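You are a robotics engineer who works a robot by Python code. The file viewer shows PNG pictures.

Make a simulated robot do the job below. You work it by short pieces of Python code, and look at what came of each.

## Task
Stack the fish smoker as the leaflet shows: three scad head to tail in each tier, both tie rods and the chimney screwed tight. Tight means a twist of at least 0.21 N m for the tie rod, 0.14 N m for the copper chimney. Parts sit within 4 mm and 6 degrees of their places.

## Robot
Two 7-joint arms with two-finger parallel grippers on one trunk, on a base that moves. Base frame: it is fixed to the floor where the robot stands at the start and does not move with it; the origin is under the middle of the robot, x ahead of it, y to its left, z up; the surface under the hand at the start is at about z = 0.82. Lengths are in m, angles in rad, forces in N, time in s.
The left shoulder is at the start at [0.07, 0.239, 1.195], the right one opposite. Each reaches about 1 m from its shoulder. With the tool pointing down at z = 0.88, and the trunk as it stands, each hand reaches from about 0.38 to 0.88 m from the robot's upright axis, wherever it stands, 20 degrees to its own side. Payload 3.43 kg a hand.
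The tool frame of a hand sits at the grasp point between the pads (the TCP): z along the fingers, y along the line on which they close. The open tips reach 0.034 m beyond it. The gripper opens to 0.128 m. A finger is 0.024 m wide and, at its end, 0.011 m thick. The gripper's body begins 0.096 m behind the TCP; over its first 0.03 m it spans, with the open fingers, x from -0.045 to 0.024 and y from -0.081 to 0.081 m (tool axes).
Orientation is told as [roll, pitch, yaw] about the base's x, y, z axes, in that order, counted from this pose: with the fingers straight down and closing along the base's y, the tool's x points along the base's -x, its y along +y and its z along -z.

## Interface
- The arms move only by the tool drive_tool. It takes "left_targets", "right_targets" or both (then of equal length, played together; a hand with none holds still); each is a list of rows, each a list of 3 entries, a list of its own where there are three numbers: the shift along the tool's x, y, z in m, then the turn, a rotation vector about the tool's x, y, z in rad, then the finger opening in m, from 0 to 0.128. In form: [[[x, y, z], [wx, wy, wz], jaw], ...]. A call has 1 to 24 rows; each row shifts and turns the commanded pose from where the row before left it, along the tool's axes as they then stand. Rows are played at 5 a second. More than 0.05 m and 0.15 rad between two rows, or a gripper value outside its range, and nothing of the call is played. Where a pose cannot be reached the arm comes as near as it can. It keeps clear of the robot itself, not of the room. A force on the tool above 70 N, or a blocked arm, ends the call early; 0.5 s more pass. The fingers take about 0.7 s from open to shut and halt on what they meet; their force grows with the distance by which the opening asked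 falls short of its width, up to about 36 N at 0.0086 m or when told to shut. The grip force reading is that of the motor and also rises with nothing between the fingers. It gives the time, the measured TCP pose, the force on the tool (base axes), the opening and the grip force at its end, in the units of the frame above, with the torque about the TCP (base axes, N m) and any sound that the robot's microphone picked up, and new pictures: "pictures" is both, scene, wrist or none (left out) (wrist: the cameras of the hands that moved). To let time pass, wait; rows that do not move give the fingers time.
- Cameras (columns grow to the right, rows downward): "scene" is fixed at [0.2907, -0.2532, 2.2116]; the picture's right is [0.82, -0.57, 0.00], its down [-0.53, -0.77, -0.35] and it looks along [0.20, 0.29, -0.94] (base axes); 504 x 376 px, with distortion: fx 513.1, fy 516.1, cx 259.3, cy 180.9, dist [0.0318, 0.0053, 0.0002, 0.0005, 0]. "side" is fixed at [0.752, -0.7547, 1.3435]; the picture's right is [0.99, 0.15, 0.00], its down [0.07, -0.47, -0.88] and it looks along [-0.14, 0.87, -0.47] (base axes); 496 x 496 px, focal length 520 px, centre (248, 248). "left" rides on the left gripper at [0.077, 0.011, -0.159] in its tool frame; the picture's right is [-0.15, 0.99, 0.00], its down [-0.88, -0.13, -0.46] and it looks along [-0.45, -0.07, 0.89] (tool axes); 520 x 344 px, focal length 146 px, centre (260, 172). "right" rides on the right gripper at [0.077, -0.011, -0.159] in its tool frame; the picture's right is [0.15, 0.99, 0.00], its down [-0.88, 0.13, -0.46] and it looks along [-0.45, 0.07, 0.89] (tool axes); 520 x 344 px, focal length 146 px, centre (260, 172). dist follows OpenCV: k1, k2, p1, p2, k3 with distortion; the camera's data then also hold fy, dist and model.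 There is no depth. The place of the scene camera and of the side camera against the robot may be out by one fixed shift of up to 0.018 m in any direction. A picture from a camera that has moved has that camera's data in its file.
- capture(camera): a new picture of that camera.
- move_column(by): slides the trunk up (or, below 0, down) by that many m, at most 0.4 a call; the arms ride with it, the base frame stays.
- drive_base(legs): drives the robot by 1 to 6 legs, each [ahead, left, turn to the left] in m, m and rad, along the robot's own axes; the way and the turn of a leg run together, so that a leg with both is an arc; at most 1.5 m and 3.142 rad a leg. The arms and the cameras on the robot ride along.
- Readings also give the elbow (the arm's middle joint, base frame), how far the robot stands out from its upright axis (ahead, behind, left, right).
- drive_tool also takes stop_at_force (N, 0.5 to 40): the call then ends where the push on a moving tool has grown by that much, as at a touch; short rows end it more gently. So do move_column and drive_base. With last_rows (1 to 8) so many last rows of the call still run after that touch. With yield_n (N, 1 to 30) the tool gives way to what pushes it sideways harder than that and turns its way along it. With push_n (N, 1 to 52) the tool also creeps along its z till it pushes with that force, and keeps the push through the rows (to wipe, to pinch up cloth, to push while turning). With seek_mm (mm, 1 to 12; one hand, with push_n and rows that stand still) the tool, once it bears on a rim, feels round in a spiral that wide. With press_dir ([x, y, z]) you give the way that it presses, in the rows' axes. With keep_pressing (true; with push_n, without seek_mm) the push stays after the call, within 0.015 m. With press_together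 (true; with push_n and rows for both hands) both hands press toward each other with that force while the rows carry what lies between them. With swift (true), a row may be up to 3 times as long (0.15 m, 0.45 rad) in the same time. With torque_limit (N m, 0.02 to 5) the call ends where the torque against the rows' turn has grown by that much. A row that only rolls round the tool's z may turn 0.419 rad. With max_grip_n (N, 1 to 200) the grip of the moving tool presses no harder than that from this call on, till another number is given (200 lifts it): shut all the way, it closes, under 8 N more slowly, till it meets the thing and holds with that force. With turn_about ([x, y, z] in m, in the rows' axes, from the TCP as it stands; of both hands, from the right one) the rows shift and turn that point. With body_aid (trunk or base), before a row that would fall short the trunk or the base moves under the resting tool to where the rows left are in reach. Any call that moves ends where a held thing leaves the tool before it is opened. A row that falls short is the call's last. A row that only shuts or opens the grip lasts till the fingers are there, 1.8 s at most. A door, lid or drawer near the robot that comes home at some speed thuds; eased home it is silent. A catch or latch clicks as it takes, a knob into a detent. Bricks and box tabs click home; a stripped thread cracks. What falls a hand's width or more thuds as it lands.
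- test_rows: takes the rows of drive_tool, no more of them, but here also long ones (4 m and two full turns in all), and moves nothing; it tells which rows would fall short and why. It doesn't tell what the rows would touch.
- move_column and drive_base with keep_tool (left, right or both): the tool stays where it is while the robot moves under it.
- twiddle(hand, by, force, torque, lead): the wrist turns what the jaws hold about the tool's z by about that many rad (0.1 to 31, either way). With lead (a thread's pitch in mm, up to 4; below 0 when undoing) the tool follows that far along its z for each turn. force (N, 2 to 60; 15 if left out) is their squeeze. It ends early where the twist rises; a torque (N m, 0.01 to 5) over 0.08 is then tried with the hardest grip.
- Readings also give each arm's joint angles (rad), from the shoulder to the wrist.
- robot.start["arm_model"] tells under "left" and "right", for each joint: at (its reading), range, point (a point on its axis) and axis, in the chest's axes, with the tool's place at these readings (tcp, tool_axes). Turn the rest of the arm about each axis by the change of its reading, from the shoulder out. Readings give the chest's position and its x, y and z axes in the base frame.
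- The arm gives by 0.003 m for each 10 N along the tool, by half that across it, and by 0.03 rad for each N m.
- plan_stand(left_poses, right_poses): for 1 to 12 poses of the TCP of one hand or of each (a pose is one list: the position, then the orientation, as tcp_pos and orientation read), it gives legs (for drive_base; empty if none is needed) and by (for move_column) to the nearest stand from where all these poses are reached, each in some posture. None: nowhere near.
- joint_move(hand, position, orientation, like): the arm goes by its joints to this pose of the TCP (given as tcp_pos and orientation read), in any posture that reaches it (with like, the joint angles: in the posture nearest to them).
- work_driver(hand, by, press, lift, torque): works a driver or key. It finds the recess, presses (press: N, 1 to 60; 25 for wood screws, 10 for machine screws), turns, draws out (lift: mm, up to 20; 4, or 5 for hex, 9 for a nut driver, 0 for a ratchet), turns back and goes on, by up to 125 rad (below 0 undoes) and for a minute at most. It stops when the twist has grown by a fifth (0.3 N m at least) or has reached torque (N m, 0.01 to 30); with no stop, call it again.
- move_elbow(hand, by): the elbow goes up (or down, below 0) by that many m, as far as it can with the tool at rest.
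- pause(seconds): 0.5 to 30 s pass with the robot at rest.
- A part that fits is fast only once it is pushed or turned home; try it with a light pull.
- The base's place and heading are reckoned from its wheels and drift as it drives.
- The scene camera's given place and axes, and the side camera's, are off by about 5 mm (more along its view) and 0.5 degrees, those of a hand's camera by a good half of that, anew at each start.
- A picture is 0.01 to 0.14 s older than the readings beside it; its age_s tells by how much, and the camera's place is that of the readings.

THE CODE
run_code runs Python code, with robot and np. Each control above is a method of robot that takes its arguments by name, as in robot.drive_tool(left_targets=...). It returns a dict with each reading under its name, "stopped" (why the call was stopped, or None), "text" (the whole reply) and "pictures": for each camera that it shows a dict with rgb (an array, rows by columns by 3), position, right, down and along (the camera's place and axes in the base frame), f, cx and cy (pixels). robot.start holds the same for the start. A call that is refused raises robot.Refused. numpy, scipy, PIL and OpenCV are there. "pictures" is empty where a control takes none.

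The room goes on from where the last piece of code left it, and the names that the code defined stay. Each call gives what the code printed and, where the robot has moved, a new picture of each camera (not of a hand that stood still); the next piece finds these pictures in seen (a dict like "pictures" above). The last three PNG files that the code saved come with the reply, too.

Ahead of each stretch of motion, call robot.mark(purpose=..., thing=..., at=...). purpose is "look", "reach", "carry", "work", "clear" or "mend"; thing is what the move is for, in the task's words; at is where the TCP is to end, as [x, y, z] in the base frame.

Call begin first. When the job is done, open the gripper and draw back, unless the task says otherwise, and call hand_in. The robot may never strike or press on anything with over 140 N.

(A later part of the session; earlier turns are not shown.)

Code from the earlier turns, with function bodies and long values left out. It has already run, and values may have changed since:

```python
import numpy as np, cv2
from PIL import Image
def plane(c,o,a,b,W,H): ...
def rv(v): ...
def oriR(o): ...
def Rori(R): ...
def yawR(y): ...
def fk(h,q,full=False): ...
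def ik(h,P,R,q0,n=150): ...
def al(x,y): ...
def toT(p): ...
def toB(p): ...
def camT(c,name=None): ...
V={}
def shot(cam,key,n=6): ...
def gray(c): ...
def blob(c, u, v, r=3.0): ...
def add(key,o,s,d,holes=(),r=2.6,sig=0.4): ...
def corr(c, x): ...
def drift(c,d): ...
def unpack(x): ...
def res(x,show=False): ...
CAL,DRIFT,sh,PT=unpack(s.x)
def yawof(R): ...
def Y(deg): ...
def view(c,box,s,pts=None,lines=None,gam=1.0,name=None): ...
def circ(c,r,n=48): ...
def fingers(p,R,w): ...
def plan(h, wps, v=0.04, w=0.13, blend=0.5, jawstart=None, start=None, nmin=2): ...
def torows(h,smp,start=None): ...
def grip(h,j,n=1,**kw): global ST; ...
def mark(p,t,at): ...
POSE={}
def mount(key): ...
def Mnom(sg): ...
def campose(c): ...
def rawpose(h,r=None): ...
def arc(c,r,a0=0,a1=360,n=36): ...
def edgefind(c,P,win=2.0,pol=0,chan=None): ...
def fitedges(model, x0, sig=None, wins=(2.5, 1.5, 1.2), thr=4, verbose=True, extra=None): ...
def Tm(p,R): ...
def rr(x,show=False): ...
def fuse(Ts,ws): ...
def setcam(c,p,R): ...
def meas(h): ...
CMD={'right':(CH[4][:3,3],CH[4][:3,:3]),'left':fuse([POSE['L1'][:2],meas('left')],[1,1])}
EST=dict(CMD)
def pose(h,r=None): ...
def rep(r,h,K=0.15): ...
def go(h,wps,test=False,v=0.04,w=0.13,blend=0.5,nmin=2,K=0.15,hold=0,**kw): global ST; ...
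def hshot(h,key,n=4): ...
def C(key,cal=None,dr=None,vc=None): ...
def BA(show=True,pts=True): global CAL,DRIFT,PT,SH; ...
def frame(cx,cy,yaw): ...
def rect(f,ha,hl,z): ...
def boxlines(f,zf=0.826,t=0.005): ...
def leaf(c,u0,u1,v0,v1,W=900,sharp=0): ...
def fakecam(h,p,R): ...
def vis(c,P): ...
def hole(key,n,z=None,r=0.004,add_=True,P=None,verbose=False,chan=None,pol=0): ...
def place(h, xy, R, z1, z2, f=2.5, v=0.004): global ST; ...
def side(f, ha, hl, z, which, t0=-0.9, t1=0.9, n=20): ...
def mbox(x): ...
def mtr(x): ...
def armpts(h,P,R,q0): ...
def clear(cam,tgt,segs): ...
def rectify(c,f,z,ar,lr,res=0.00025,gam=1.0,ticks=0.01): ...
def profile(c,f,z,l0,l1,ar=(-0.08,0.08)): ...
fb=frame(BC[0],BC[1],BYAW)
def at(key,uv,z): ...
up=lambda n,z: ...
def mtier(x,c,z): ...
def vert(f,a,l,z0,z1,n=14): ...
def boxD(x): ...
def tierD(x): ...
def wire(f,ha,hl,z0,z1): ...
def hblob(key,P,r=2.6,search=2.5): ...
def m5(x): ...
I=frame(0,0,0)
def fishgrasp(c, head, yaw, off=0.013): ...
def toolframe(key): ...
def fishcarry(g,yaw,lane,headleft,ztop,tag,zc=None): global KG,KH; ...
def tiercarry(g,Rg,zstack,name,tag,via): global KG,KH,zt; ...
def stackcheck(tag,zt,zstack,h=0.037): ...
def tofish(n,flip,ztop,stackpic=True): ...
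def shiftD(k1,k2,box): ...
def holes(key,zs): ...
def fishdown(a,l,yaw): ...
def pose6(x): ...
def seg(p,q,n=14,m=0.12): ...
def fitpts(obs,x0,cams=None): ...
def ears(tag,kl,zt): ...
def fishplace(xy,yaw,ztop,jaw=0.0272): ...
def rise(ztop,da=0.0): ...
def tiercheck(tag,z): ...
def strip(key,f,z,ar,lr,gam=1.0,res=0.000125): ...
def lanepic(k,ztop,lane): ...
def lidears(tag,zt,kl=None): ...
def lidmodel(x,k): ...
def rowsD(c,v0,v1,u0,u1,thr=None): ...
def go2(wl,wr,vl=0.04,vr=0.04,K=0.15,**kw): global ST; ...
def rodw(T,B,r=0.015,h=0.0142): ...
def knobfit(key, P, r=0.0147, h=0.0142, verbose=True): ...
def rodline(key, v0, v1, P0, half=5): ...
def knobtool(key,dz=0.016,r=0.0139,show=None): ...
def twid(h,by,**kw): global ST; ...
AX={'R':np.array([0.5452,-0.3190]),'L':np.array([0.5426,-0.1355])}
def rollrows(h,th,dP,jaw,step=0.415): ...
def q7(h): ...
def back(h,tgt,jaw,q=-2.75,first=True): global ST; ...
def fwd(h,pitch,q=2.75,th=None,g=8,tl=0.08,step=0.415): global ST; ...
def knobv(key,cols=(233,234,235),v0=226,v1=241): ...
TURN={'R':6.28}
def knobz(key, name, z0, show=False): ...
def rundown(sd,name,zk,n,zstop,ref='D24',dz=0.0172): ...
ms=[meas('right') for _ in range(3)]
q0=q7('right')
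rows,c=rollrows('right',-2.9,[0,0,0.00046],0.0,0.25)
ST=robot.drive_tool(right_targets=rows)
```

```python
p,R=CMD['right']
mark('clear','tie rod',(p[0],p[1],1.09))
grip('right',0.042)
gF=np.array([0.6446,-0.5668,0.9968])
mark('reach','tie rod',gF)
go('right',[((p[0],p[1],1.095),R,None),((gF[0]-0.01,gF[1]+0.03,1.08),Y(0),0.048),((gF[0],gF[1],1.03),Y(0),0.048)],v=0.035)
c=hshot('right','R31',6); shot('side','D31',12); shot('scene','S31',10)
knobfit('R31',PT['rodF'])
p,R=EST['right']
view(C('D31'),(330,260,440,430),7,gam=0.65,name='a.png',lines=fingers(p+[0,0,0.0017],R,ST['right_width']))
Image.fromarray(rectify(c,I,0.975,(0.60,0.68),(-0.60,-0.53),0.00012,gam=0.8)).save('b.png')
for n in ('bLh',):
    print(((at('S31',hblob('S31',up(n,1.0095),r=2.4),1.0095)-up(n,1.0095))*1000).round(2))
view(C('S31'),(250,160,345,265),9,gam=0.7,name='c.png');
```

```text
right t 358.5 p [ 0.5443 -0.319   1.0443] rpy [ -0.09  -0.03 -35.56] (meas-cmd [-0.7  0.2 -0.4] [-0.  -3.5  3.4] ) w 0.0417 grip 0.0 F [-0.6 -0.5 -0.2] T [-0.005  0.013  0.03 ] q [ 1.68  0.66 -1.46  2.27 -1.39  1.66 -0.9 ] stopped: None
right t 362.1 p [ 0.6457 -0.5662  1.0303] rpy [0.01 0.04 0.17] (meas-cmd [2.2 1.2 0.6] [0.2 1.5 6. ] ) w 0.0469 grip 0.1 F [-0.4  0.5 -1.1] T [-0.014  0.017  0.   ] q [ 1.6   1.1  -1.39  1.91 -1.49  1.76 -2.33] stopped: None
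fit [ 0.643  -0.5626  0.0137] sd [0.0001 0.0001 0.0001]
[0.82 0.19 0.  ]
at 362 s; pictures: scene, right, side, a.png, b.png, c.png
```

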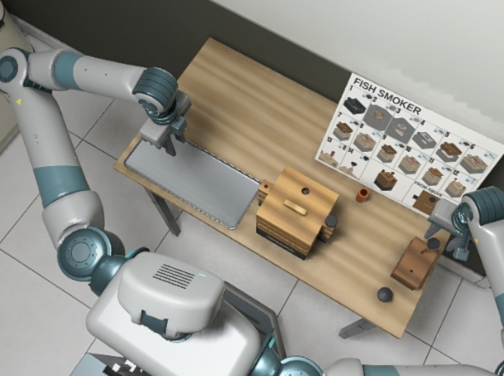

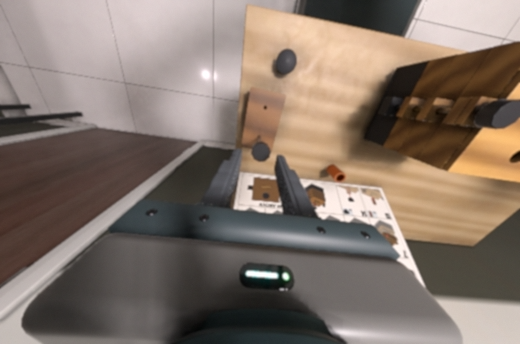

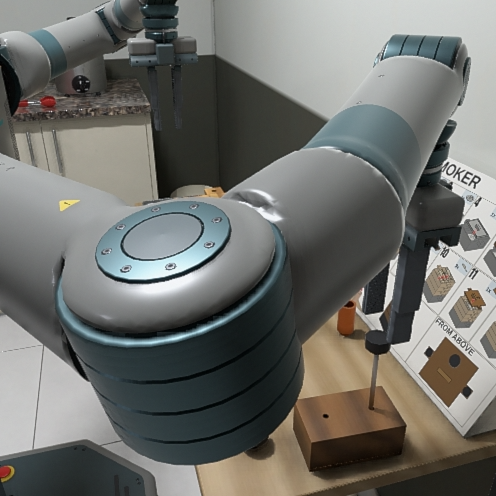

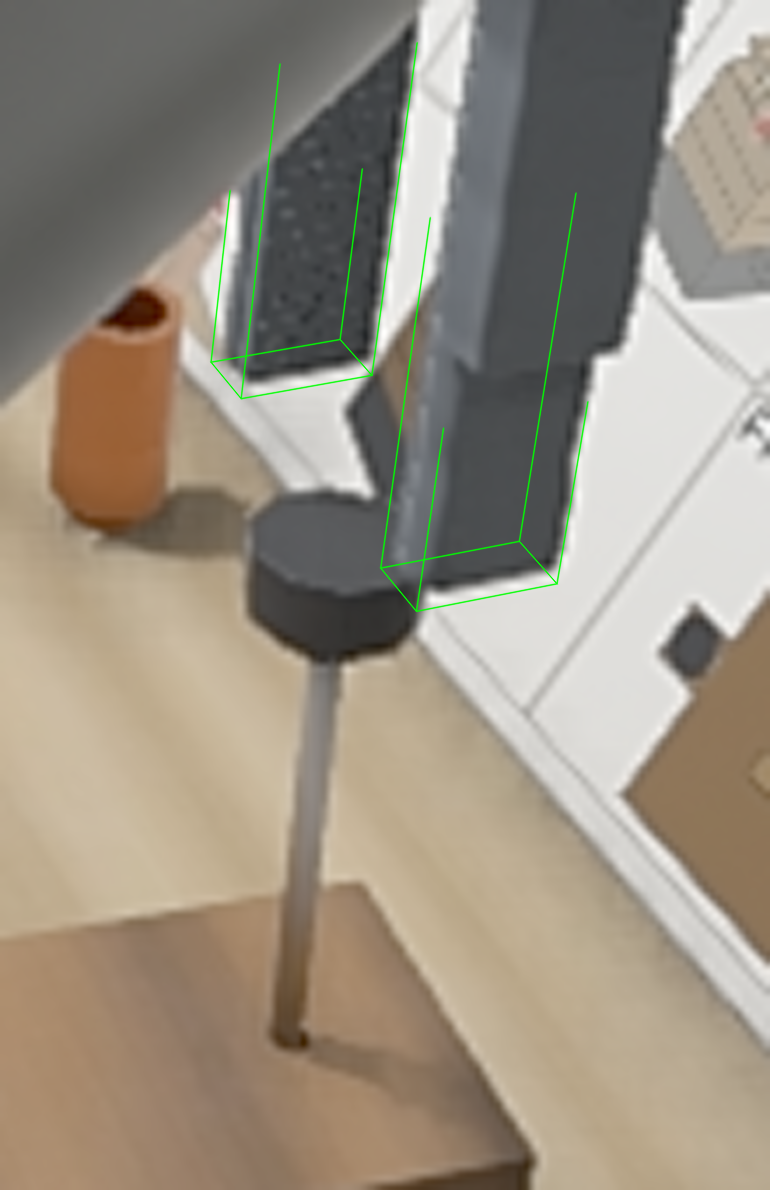

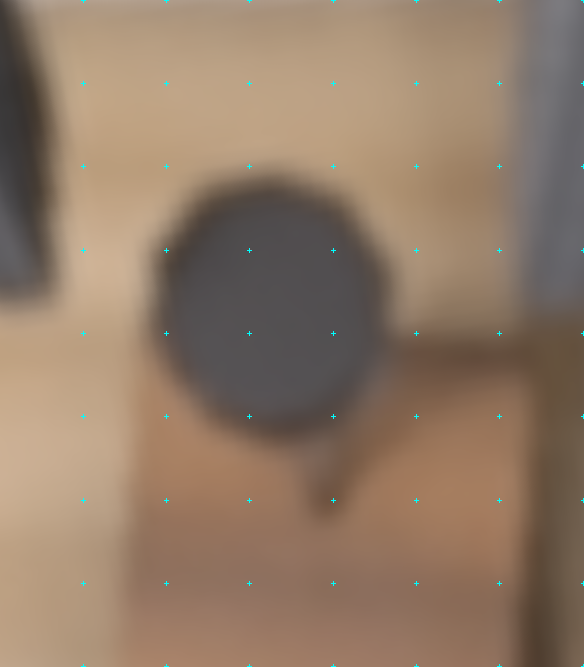

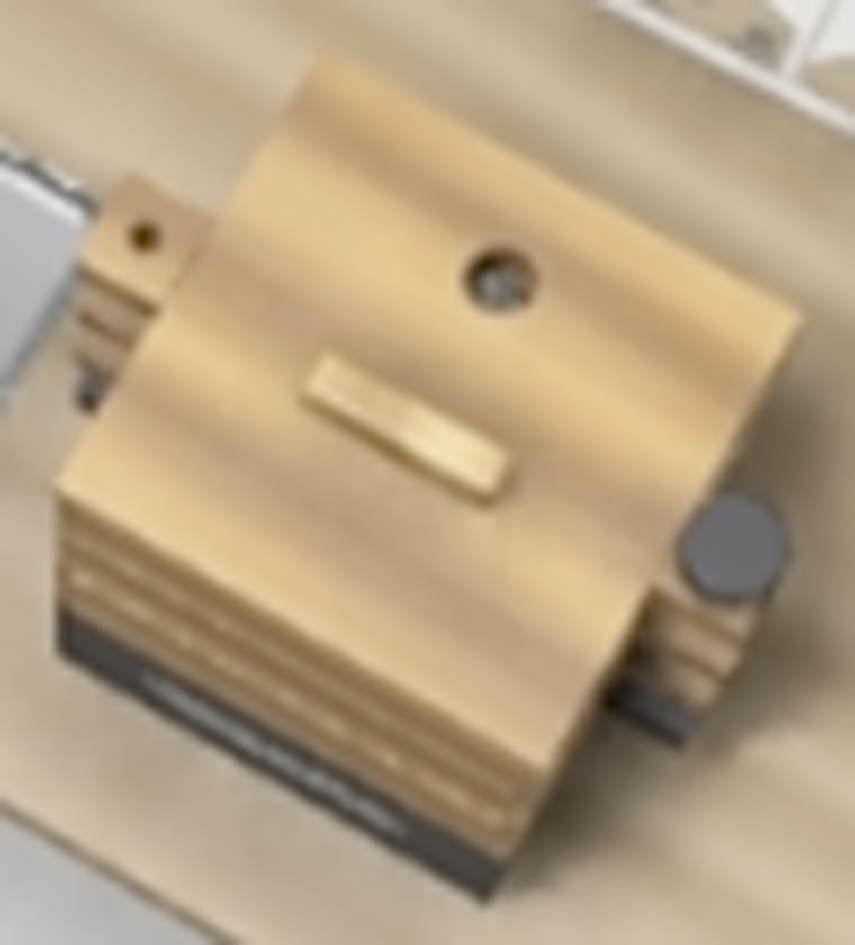

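```python
gF=np.array([0.6430,-0.5666,0.9968])
go('right',[((gF[0],gF[1],1.02),Y(0),0.046),(gF,Y(0),0.042)],v=0.012,stop_at_force=4)
if not ST['stopped']:
    grip('right',0.0,n=2,max_grip_n=200)
    hshot('right','R32',4); knobtool('R32')
    p,R=CMD['right']
    if 0.026<ST['right_width']<0.031:
        mark('carry','tie rod',(0.5434,-0.1356,1.05))
        go('right',[((p[0]+0.0007,p[1],1.05),R,None)],v=0.012,stop_at_force=4)
        if not ST['stopped']:
            Rp=rv(np.array([0,np.radians(0.7),0]))@Y(0)
            go('right',[((p[0]-0.005,p[1]+0.015,1.15),R,None),((0.605,-0.42,1.23),Rp,None),((0.55,-0.15,1.228),Rp,None),((0.5443,-0.1356,1.21),Rp,None),((0.5443,-0.1356,1.19),Rp,None)],v=0.032,hold=3)
            c=hshot('right','R33',8); shot('side','D33',12); shot('scene','S33',10)
            view(C('D33'),(180,60,260,230),7,gam=0.65,name='a.png',lines=[np.array([up('bLh',1.16),up('bLh',1.0095)])])
            Image.fromarray(np.hstack([rectify(C(k),fb,1.0095,(-0.03,0.07),(0.06,0.125),0.0001,gam=0.8) for k in ('R33','S33')])).save('b.png')
```

```text
right t 364.3 p [ 0.6433 -0.5652  0.9964] rpy [0.07 0.05 0.19] (meas-cmd [ 0.6  2.8 -0.8] [2.5 1.8 6.5] ) w 0.0422 grip 0.0 F [ 0.4  0.2 -0.7] T [0. 0. 0.] q [ 1.54  1.11 -1.4   1.93 -1.54  1.7  -2.32] stopped: None
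right t 365.3 p [ 0.6435 -0.565   0.9964] rpy [0.08 0.06 0.22] (meas-cmd [ 0.8  2.3 -0.5] [2.  1.5 5.6] ) w 0.0284 grip 35.7 F [ 0.5 -0.4  0.6] T [-0.014 -0.081  0.01 ] q [ 1.54  1.11 -1.4   1.93 -1.54  1.7  -2.33] stopped: None
fit [ 0.0005  0.0003 -0.0002] sd [0.0001 0.0002 0.0001]
right t 368.0 p [ 0.6449 -0.5656  1.0498] rpy [ 0.07 -0.08  0.22] (meas-cmd [ 2.   0.6 -0.5] [ 1.2 -3.8  4.2] ) w 0.0284 grip 35.8 F [ 0.2  0.1 -0.9] T [-0.009  0.004 -0.02 ] q [ 1.61  1.09 -1.36  1.9  -1.47  1.8  -2.32] stopped: None
right t 373.3 p [ 0.5444 -0.1358  1.1898] rpy [0.08 0.82 0.19] (meas-cmd [ 0.3 -0.5 -0.5] [2.9 4.1 6.7] ) w 0.0284 grip 35.6 F [ 0.2  0.  -1.1] T [-0.038  0.038  0.02 ] q [ 2.15  0.21 -1.58  1.83 -0.99  1.53 -1.54] stopped: None
at 373 s; pictures: scene, right, side, a.png, b.png
```

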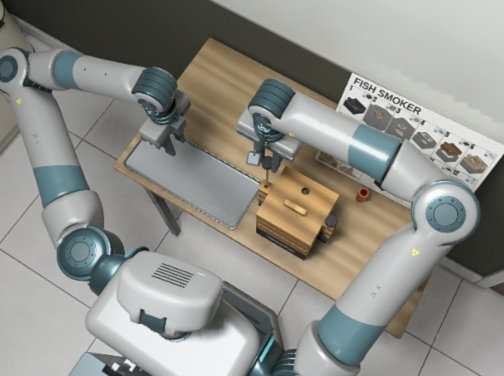

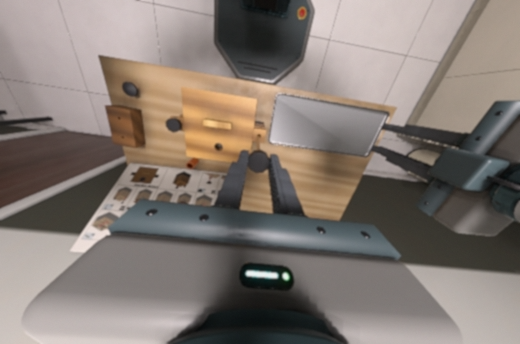

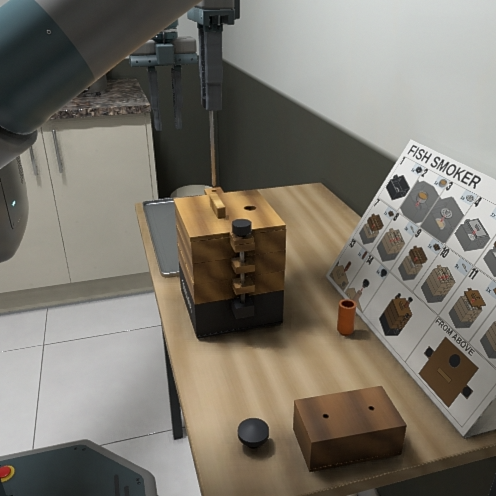

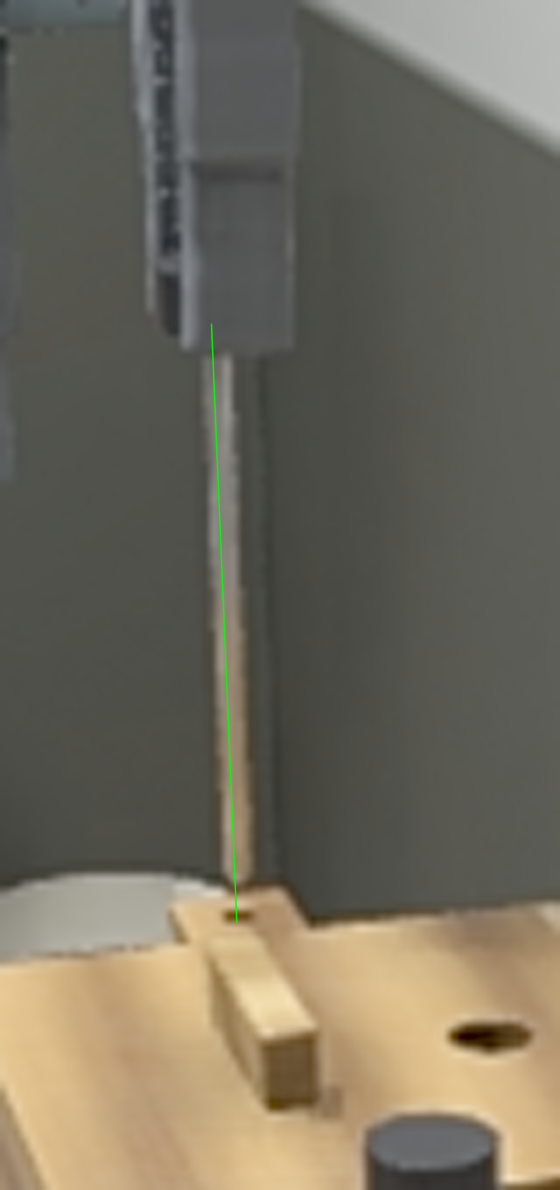

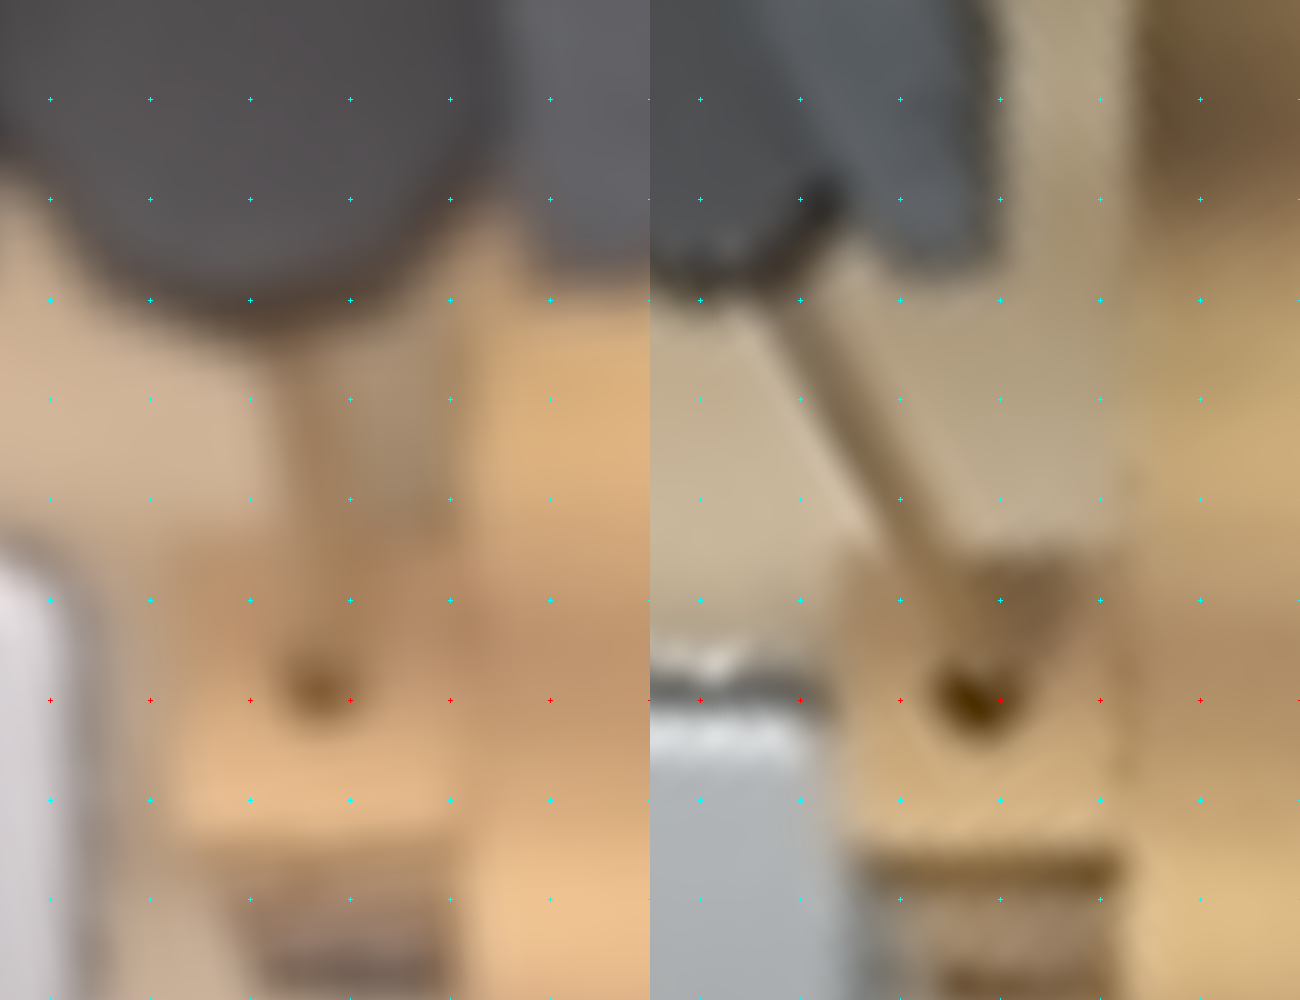

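```python
def rodfit(specs,P0,z0,z1):
    def model(x):
        out=[]
        for k,za,zb in specs:
            c=C(k); zs=np.linspace(za,zb,25); t=(zs-z0)/(z1-z0)
            P=np.stack([P0[0]+x[0]*(1-t)+x[2]*t,P0[1]+x[1]*(1-t)+x[3]*t,zs],1)
            d=P0[:2]-c['position'][:2]; n=np.array([-d[1],d[0],0])/np.linalg.norm(d)
            out+=[(c,P+0.003*n),(c,P-0.003*n)]
        return out
    x=fitedges(model,[0.0005,0,0.0005,0],sig=[.003]*4,wins=(1.2,1.0,0.8),verbose=2)
    print('tip',(x[:2]*1000).round(2),'top',(x[2:]*1000).round(2)); return x,model
x,model=rodfit([('D33',1.03,1.148),('S33',1.05,1.115)],PT['bLh'],1.023,1.16)
o=rodline('D33',113,183,PT['bLh'],half=4); k=np.polyfit(o[:,0],o[:,1],1); print(np.polyval(k,[1.023,1.16]))
Image.fromarray(np.hstack([view(C('S33'),(250,155,280,200),20,gam=0.8),view(C('S33'),(250,155,280,200),20,gam=0.8,lines=[m[1] for m in model(x)[2:]])])).save('a.png')
print(knobfit('R33',(0.5444,-0.1358,POSE['R33'][0][2]-0.016),verbose=False)[:2]-PT['bLh'][:2])
holes('D33',[(1.0095,'bLh')])
print(knobz('D33','bRh',1.030))
```

```text
fit [ 0.0003 -0.0024  0.0012  0.0002] sd [0.0003 0.0006 0.0003 0.0007]
[(25, -0.08, 0.18), (25, 0.04, 0.14), (25, 0.14, 0.06), (25, -0.11, 0.1)]
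tip [ 0.32 -2.44] top [1.16 0.2 ]
[0.728  1.2032]
[ 0.001  -0.0005]
D33 bLh 1.0095 [1.96 4.11 0.  ] a (if l=0): 1.14
1.0300021333225173
at 373 s; pictures: a.png
```

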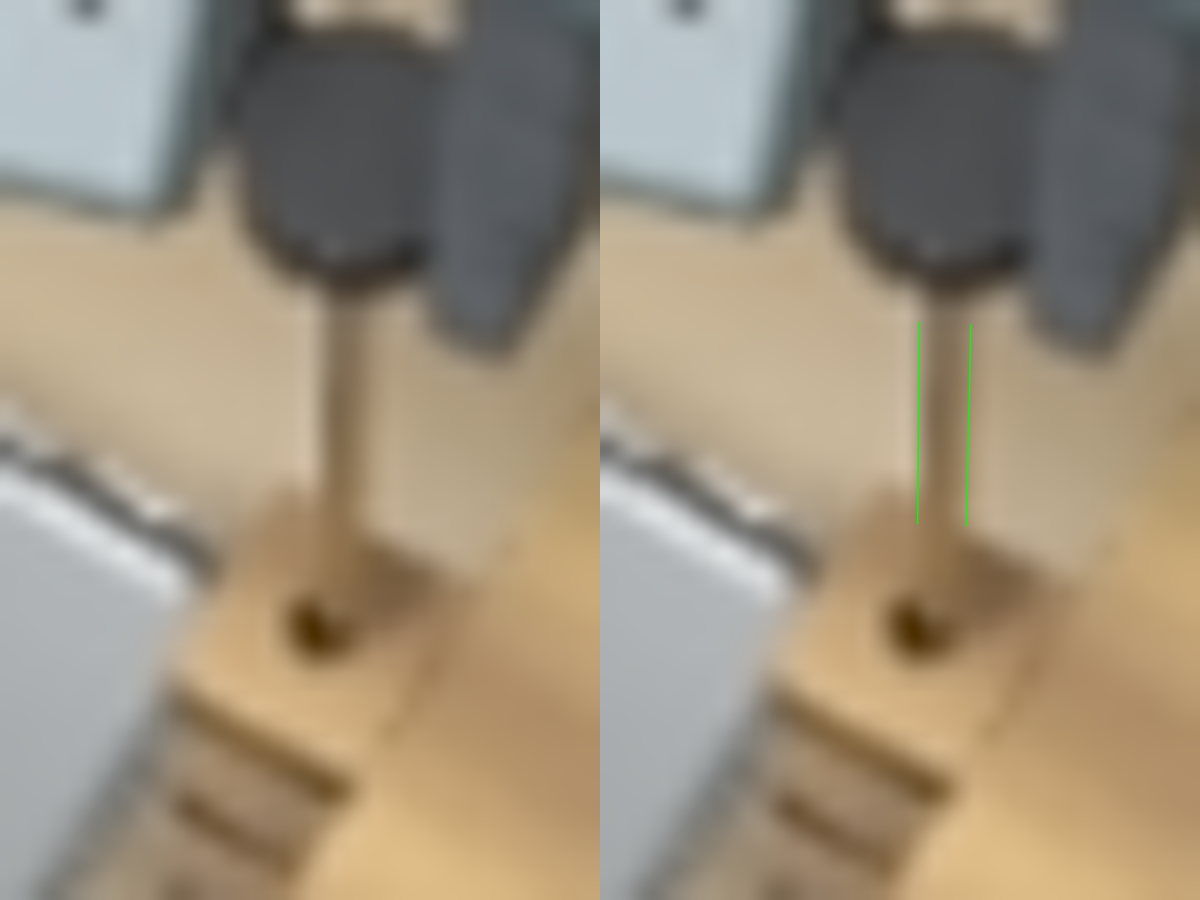

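```python
p,R=CMD['right']
Rp=rv(np.radians([0.75,-0.25,0]))@R
go('right',[((p[0]-0.0006,p[1],1.180),Rp,None)],v=0.004,hold=1,K=0.05)
c=hshot('right','R34',8); shot('side','D34',12); shot('scene','S34',10)
x,model=rodfit([('D34',1.025,1.138),('S34',1.05,1.105)],PT['bLh'],1.013,1.15)
o=rodline('D34',119,183,PT['bLh'],half=4); k=np.polyfit(o[:,0],o[:,1],1); print(np.polyval(k,[1.013,1.15]))
Image.fromarray(np.hstack([rectify(C(k),fb,1.0095,(-0.03,0.07),(0.06,0.125),0.0001,gam=0.8) for k in ('R34','S34')])).save('b.png')
```

```text
right t 374.5 p [ 0.5438 -0.1362  1.1801] rpy [0.83 0.44 0.19] (meas-cmd [ 0.2 -1.   0.1] [ 2.  -1.4  4.5] ) w 0.0284 grip 36.2 F [-0.2  0.1 -0.5] T [-0.005  0.013  0.01 ] q [ 2.14  0.22 -1.59  1.86 -1.01  1.5  -1.52] stopped: None
fit [ 0.0005  0.0007 -0.0004 -0.002 ] sd [0.0003 0.0008 0.0003 0.0009]
[(25, -0.09, 0.19), (25, 0.16, 0.14), (25, 0.17, 0.18), (25, -0.08, 0.13)]
tip [0.46 0.75] top [-0.44 -2.02]
[ 0.2674 -0.0484]
at 374 s; pictures: scene, right, side, b.png
```

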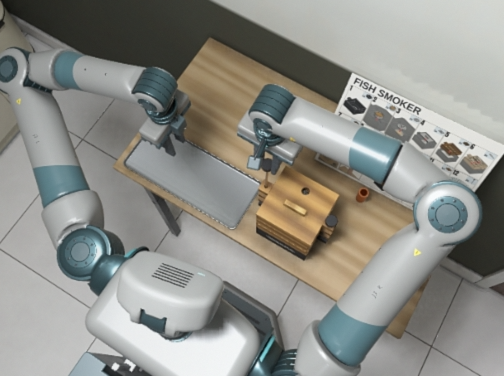

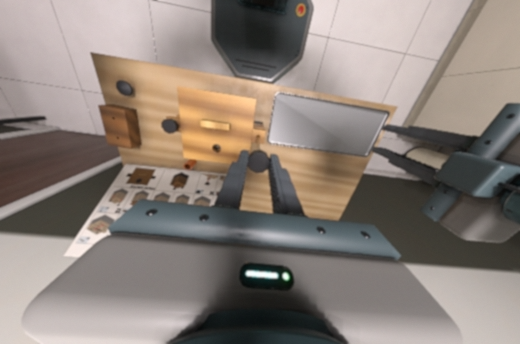

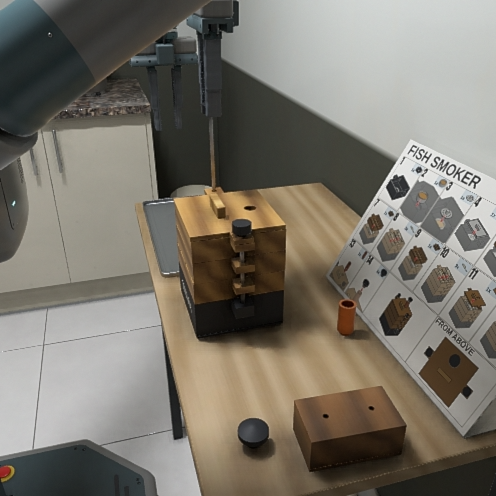

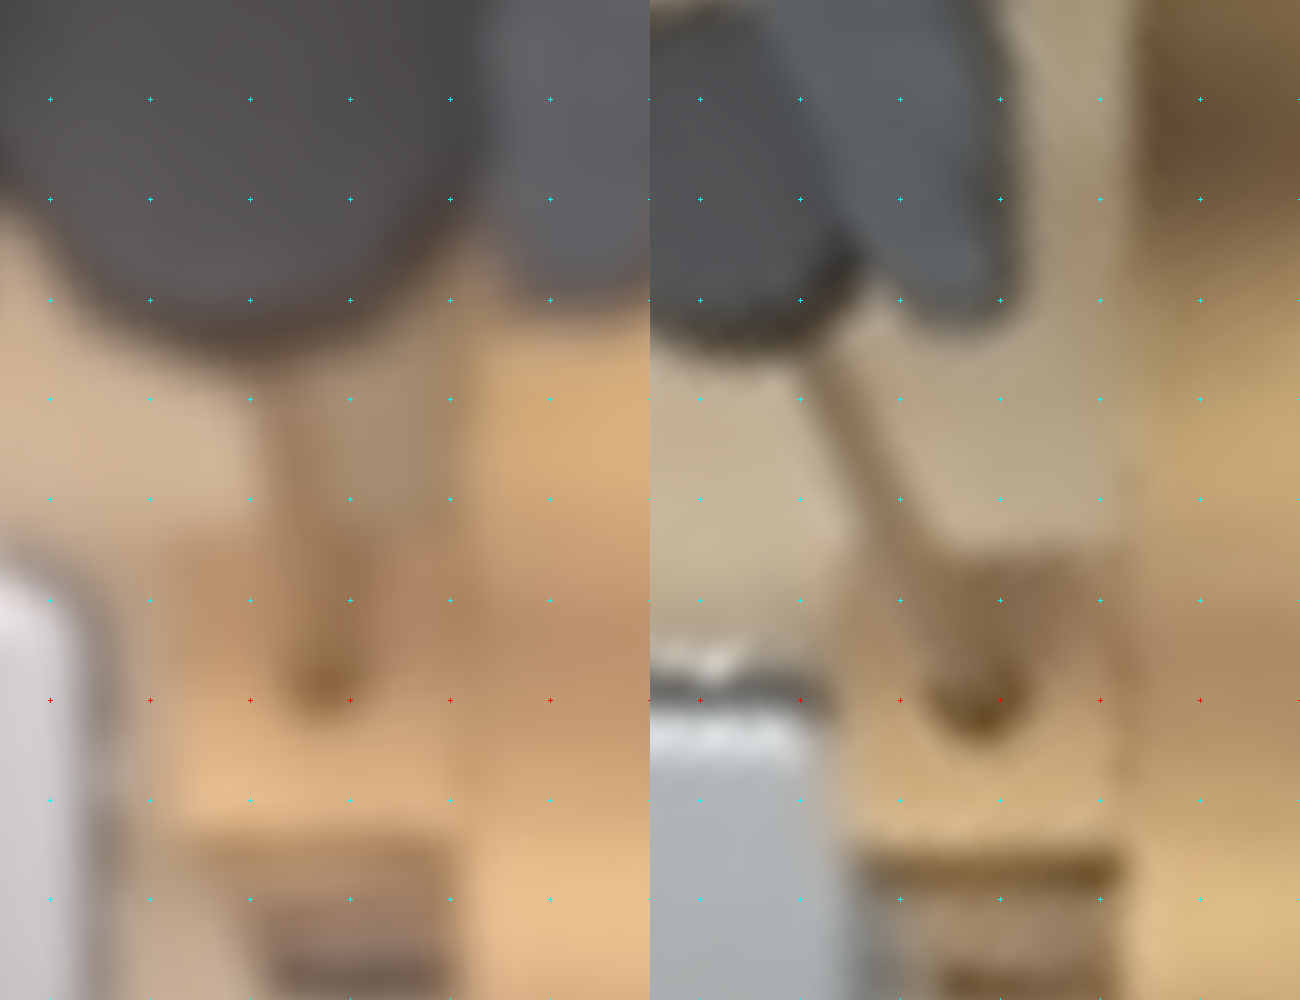

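```python
p,R=CMD['right']
Rq=rv(np.radians([-0.2,0,0]))@R
xy=(p[0]+0.0004,p[1]+0.0003)
r=place('right',xy,Rq,1.176,1.044,f=2.5,v=0.006)
c=hshot('right','R35',8); shot('side','D35',12); shot('scene','S35',8)
view(C('D35'),(172,130,298,345),6,gam=0.65,name='a.png'); print('tip z',CMD['right'][0][2]-0.167)
view(C('S35'),(245,150,345,265),8,gam=0.7,name='b.png');
```

```text
right t 380.6 p [ 0.5432 -0.1354  1.0491] rpy [0.74 0.74 0.39] (meas-cmd [-0.9  0.1  5.1] [2.8 4.5 5.3] ) w 0.0288 grip 36.1 F [ 2.6  4.  -3.1] T [ 0.09  -0.094 -0.02 ] q [ 1.97  0.2  -1.72  2.   -1.24  1.34 -1.41] stopped: stopped in row 24 (right hand): the force on the tool changed by as much as was asked; the commanded pose now lies on the row's line, as far along as the tool got
   ["stopped in row 24 (right hand): the force on the tool changed by as much as was asked; the commanded pose now lies on the row's line, as far along as the tool got"]
tip z 0.8820918511286162
at 381 s; pictures: scene, right, side, a.png, b.png
```

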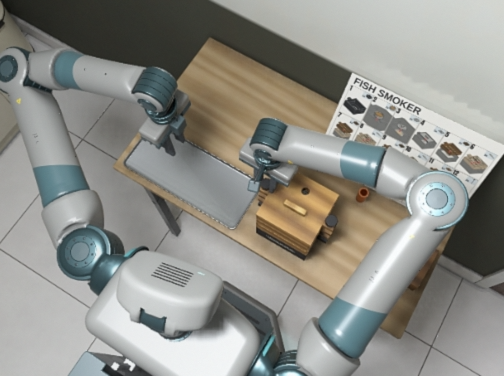

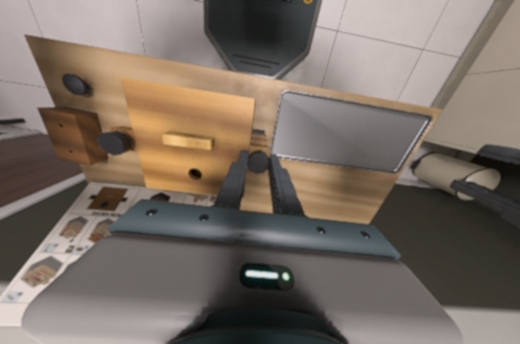

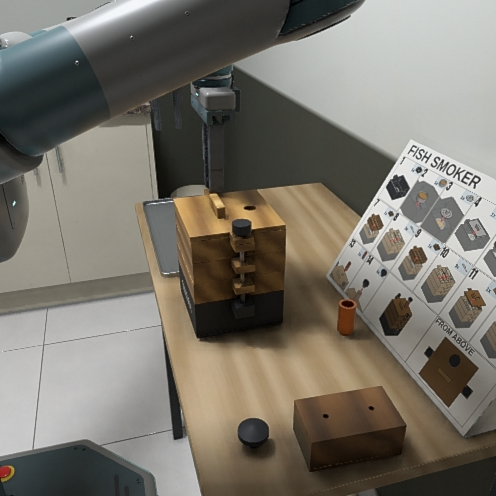

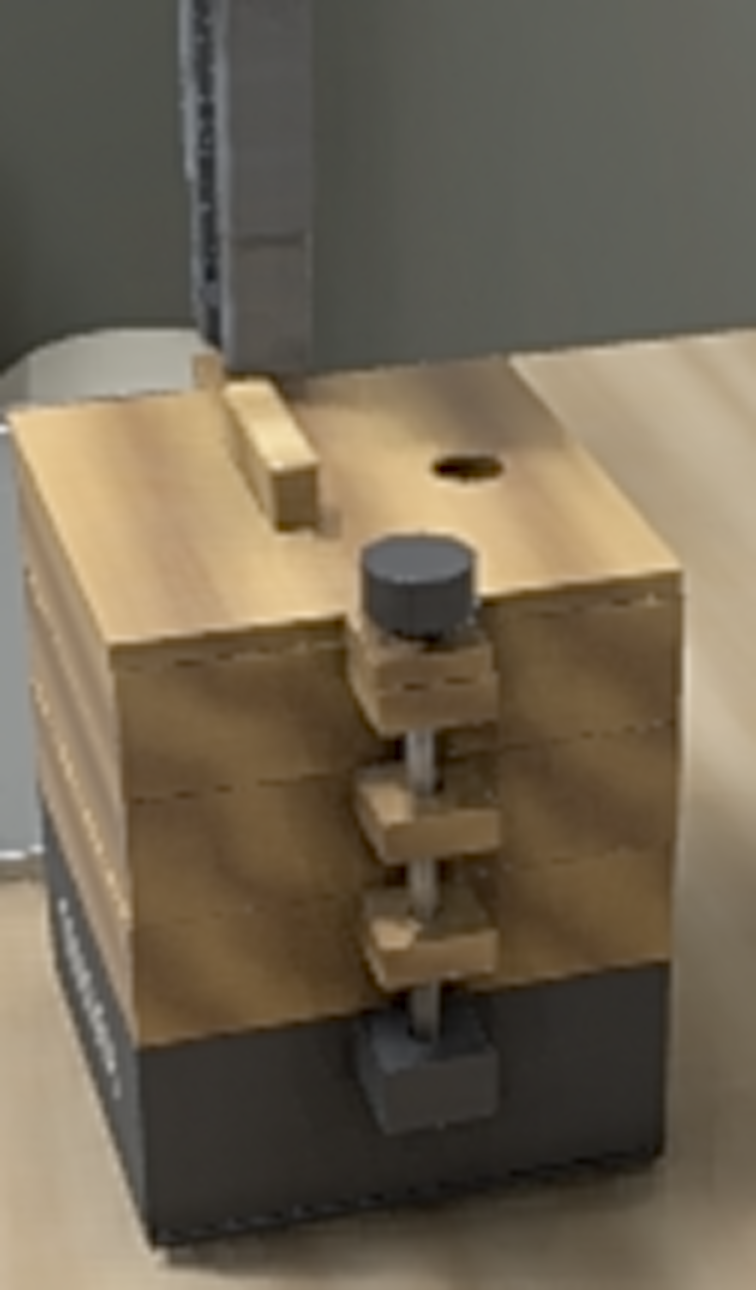

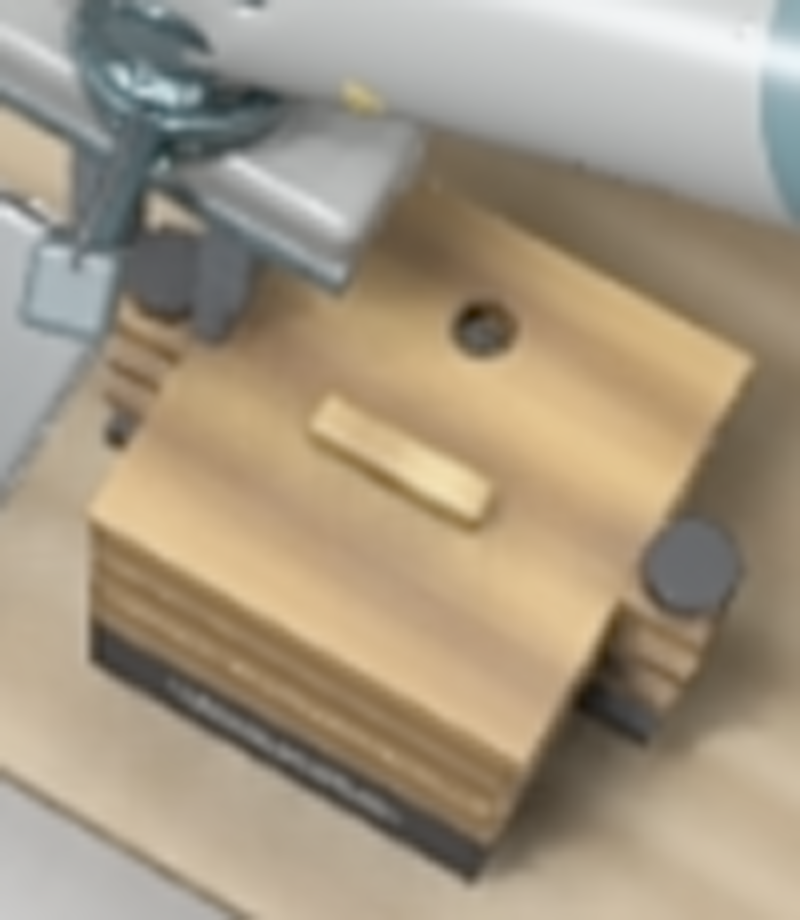

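```python
mark('work','tie rod',(0.543,-0.1353,1.046))
grip('right',0.037)
hshot('right','R36',8); shot('side','D36',12); shot('scene','S36',10)
x=knobtool('R36',dz=POSE['R36'][0][2]-1.034)
p,R=POSE['R36'][:2]; print('axis by hand cam',p+R@[x[0],x[1],0.023])
print(knobfit('S36',up('bRh',1.030))[:2]-PT['bRh'][:2])
for k in ('R35','R36'): print(k,knobfit(k,up('bRh',1.030),verbose=False)[:2]-PT['bRh'][:2])
print(shiftD('D24','D36',(195,305,285,340)))
print(knobtool('R27',dz=POSE['R27'][0][2]-1.034),POSE['R27'][0],AX)
view(C('D36'),(195,160,235,205),16,gam=0.55,name='a.png',lines=rodw(up('bLh',1.034),up('bLh',1.0095),r=0.0142));
```

```text
right t 381.8 p [ 0.5437 -0.1355  1.0492] rpy [0.58 0.65 0.24] (meas-cmd [-0.6 -0.1  0.3] [-0.7  4.4  4.2] ) w 0.0365 grip 0.0 F [-0.4 -0.  -0.1] T [0.013 0.005 0.04 ] q [ 1.96  0.2  -1.72  2.   -1.23  1.34 -1.42] stopped: None
fit [-0.0005  0.0009  0.0002] sd [0.0001 0.0002 0.0001]
axis by hand cam [ 0.5439 -0.1344  1.0262]
fit [ 0.5466 -0.3193  0.015 ] sd [0.0003 0.0003 0.0002]
[ 0.001  -0.0004]
R35 [0.0003 0.0025]
R36 [ 0.0008 -0.0005]
[ 0.0041 -0.0433]
fit [-0.0006 -0.0001  0.0002] sd [0.0001 0.0002 0.0001]
[-0.0006 -0.0001  0.0002] [ 0.5451 -0.3191  1.0499] {'R': array([ 0.5454, -0.3187]), 'L': array([ 0.5426, -0.1355])}
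at 382 s; pictures: scene, right, side, a.png
```

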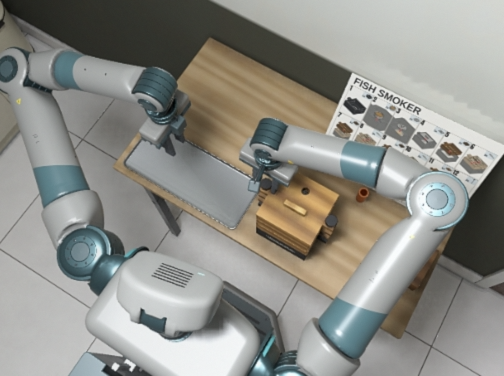

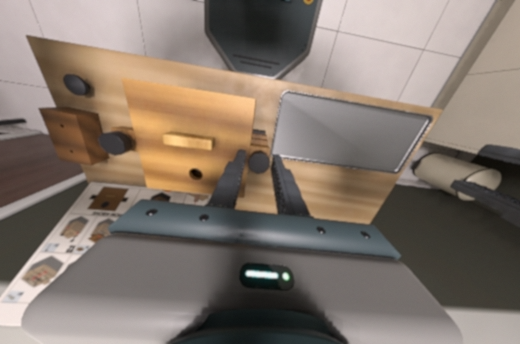

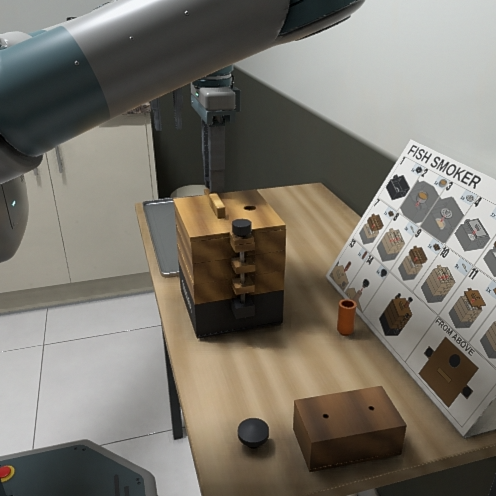

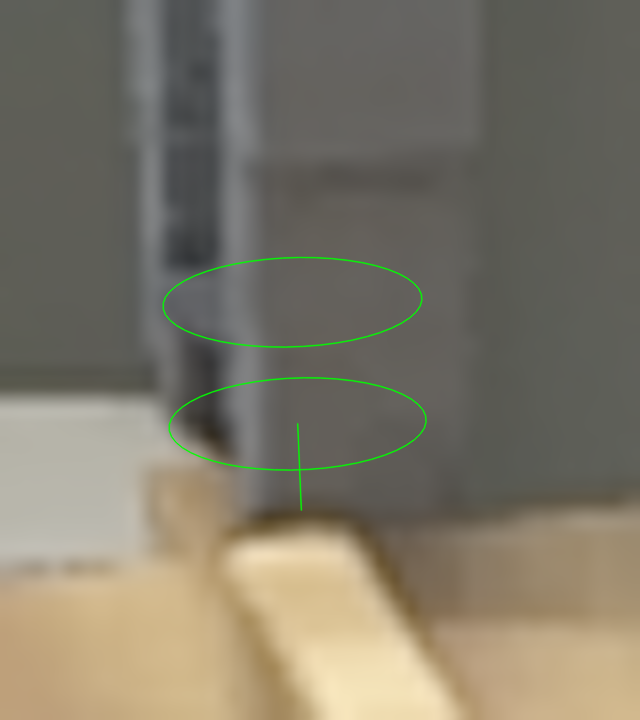

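```python
AX['L']=np.array([0.5436,-0.1346]); TURN['L']=0.0; zkL=1.0340
go('right',[((*AX['L'],zkL+0.016),Y(3),None)],v=0.004,K=0.05,nmin=1)
for i in range(4):
    back('right',(*AX['L'],zkL+0.016),0.037,q=-2.75,first=i>0)
    if ST['stopped']: break
    d=fwd('right',0.001,q=2.7); TURN['L']+=d; zkL-=d/6283
    F=toT(ST['right_contact_force']); shot('side','Dk',10); sh=shiftD('D24','Dk',(195,305,285,340))
    print('== turned %.2f total %.1f reckoned %.4f'%(d,TURN['L'],zkL),sh.round(2),'lid right side',shiftD('D36','Dk',(262,205,290,235)).round(2))
    if np.hypot(*F[:2])>1.2: AX['L']=AX['L']+F[:2]*0.00012
    if ST['stopped'] or np.abs(sh).max()>0.4: break
view(C('Dk'),(195,160,235,205),16,gam=0.55,name='a.png',lines=rodw(up('bLh',zkL),up('bLh',1.0095),r=0.0142));
```

```text
right t 382.6 p [ 0.5431 -0.1353  1.0505] rpy [-0.04 -0.    2.97] (meas-cmd [-1.  -1.4  1. ] [-1.6 -0.2 -1. ] ) w 0.0365 grip 0.0 F [ 0.6 -0.5  0.2] T [0.003 0.031 0.   ] q [ 1.97  0.19 -1.72  2.   -1.24  1.35 -1.45] stopped: None
right t 384.0 p [ 0.5428 -0.1354  1.0506] rpy [-0.05 -0.1  77.71] (meas-cmd [-1.5 -1.7  1.1] [ 3.  -2.5  2.1] ) w 0.0365 grip 0.1 F [ 0.1  0.9 -0.4] T [-0.028  0.012 -0.02 ] q [ 1.85  0.21 -1.59  2.01 -1.31  1.49 -2.71] stopped: None
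right t 388.2 p [ 0.5433 -0.1352  1.0492] rpy [ -0.16  -0.07 127.72] (meas-cmd [-0.3 -0.9 -0.1] [ 4.8 -2.3 -5. ] ) w 0.0291 grip 5.8 F [-1.3  4.9  0.1] T [0.154 0.053 0.04 ] q [ 2.53 -0.09 -2.34  2.01 -0.59  0.7   2.11] stopped: None
== turned 4.82 total 4.8 reckoned 1.0332 [ 0.   -0.07] lid right side [ 0.01 -0.29]
right t 392.3 p [ 0.5425 -0.1347  1.049 ] rpy [ 0.07  0.01 46.51] (meas-cmd [-1.8 -1.3 -0.4] [0.1 3.1 3.4] ) w 0.037 grip 0.1 F [ 0.5 -0.2 -0.4] T [-0.012 -0.028  0.02 ] q [ 1.88  0.2  -1.63  2.   -1.29  1.44 -2.17] stopped: None
right t 396.1 p [ 0.5428 -0.1347  1.048 ] rpy [  0.01  -0.   127.01] (meas-cmd [-1.  -1.1 -0.8] [-1.4  0.6 -3.8] ) w 0.0288 grip 8.5 F [-1.8  0.   0.6] T [-0.012 -0.028  0.02 ] q [ 2.51 -0.08 -2.33  2.   -0.63  0.72  2.16] stopped: None
== turned 4.34 total 9.2 reckoned 1.0325 [0. 0.] lid right side [-0.02 -0.3 ]
right t 399.6 p [ 0.5429 -0.1346  1.0488] rpy [-0.04 -0.   48.66] (meas-cmd [-0.7 -1.2  0.5] [-1.9 -0.8  4.4] ) w 0.0369 grip 0.1 F [0.3 0.3 0.4] T [-0.045 -0.002 -0.01 ] q [ 1.88  0.2  -1.63  2.01 -1.3   1.45 -2.21] stopped: None
right t 403.2 p [ 0.5433 -0.1348  1.0478] rpy [ -0.07  -0.09 126.85] (meas-cmd [ 0.3 -1.3  0. ] [  3.4   0.4 -11.3] ) w 0.029 grip 9.7 F [1.3 0.3 2.8] T [0.08  0.009 0.01 ] q [ 2.5  -0.07 -2.31  2.01 -0.65  0.73  2.18] stopped: None
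== turned 4.40 total 13.6 reckoned 1.0318 [-0.02 -0.12] lid right side [-0.04 -0.08]
right t 406.7 p [ 0.5428 -0.1342  1.0476] rpy [-0.03 -0.09 49.86] (meas-cmd [-1.2 -0.4 -0.5] [ 0.4 -2.5 -0.2] ) w 0.0373 grip 0.1 F [-1.  -0.5  0.6] T [ 0.014 -0.017  0.03 ] q [ 1.87  0.2  -1.62  2.01 -1.31  1.46 -2.22] stopped: None
right t 410.4 p [ 0.5432 -0.1346  1.0463] rpy [  0.07   0.01 127.46] (meas-cmd [-0.  -1.3 -1.5] [-3.3  2.5 -7.8] ) w 0.0289 grip 6.3 F [-2.4  1.9  0. ] T [ 0.072 -0.01   0.05 ] q [ 2.48 -0.06 -2.3   2.01 -0.69  0.75  2.21] stopped: None
== turned 4.44 total 18.0 reckoned 1.0311 [0. 0.] lid right side [ 0. -0.]
at 410 s; pictures: scene, right, side, a.png
```

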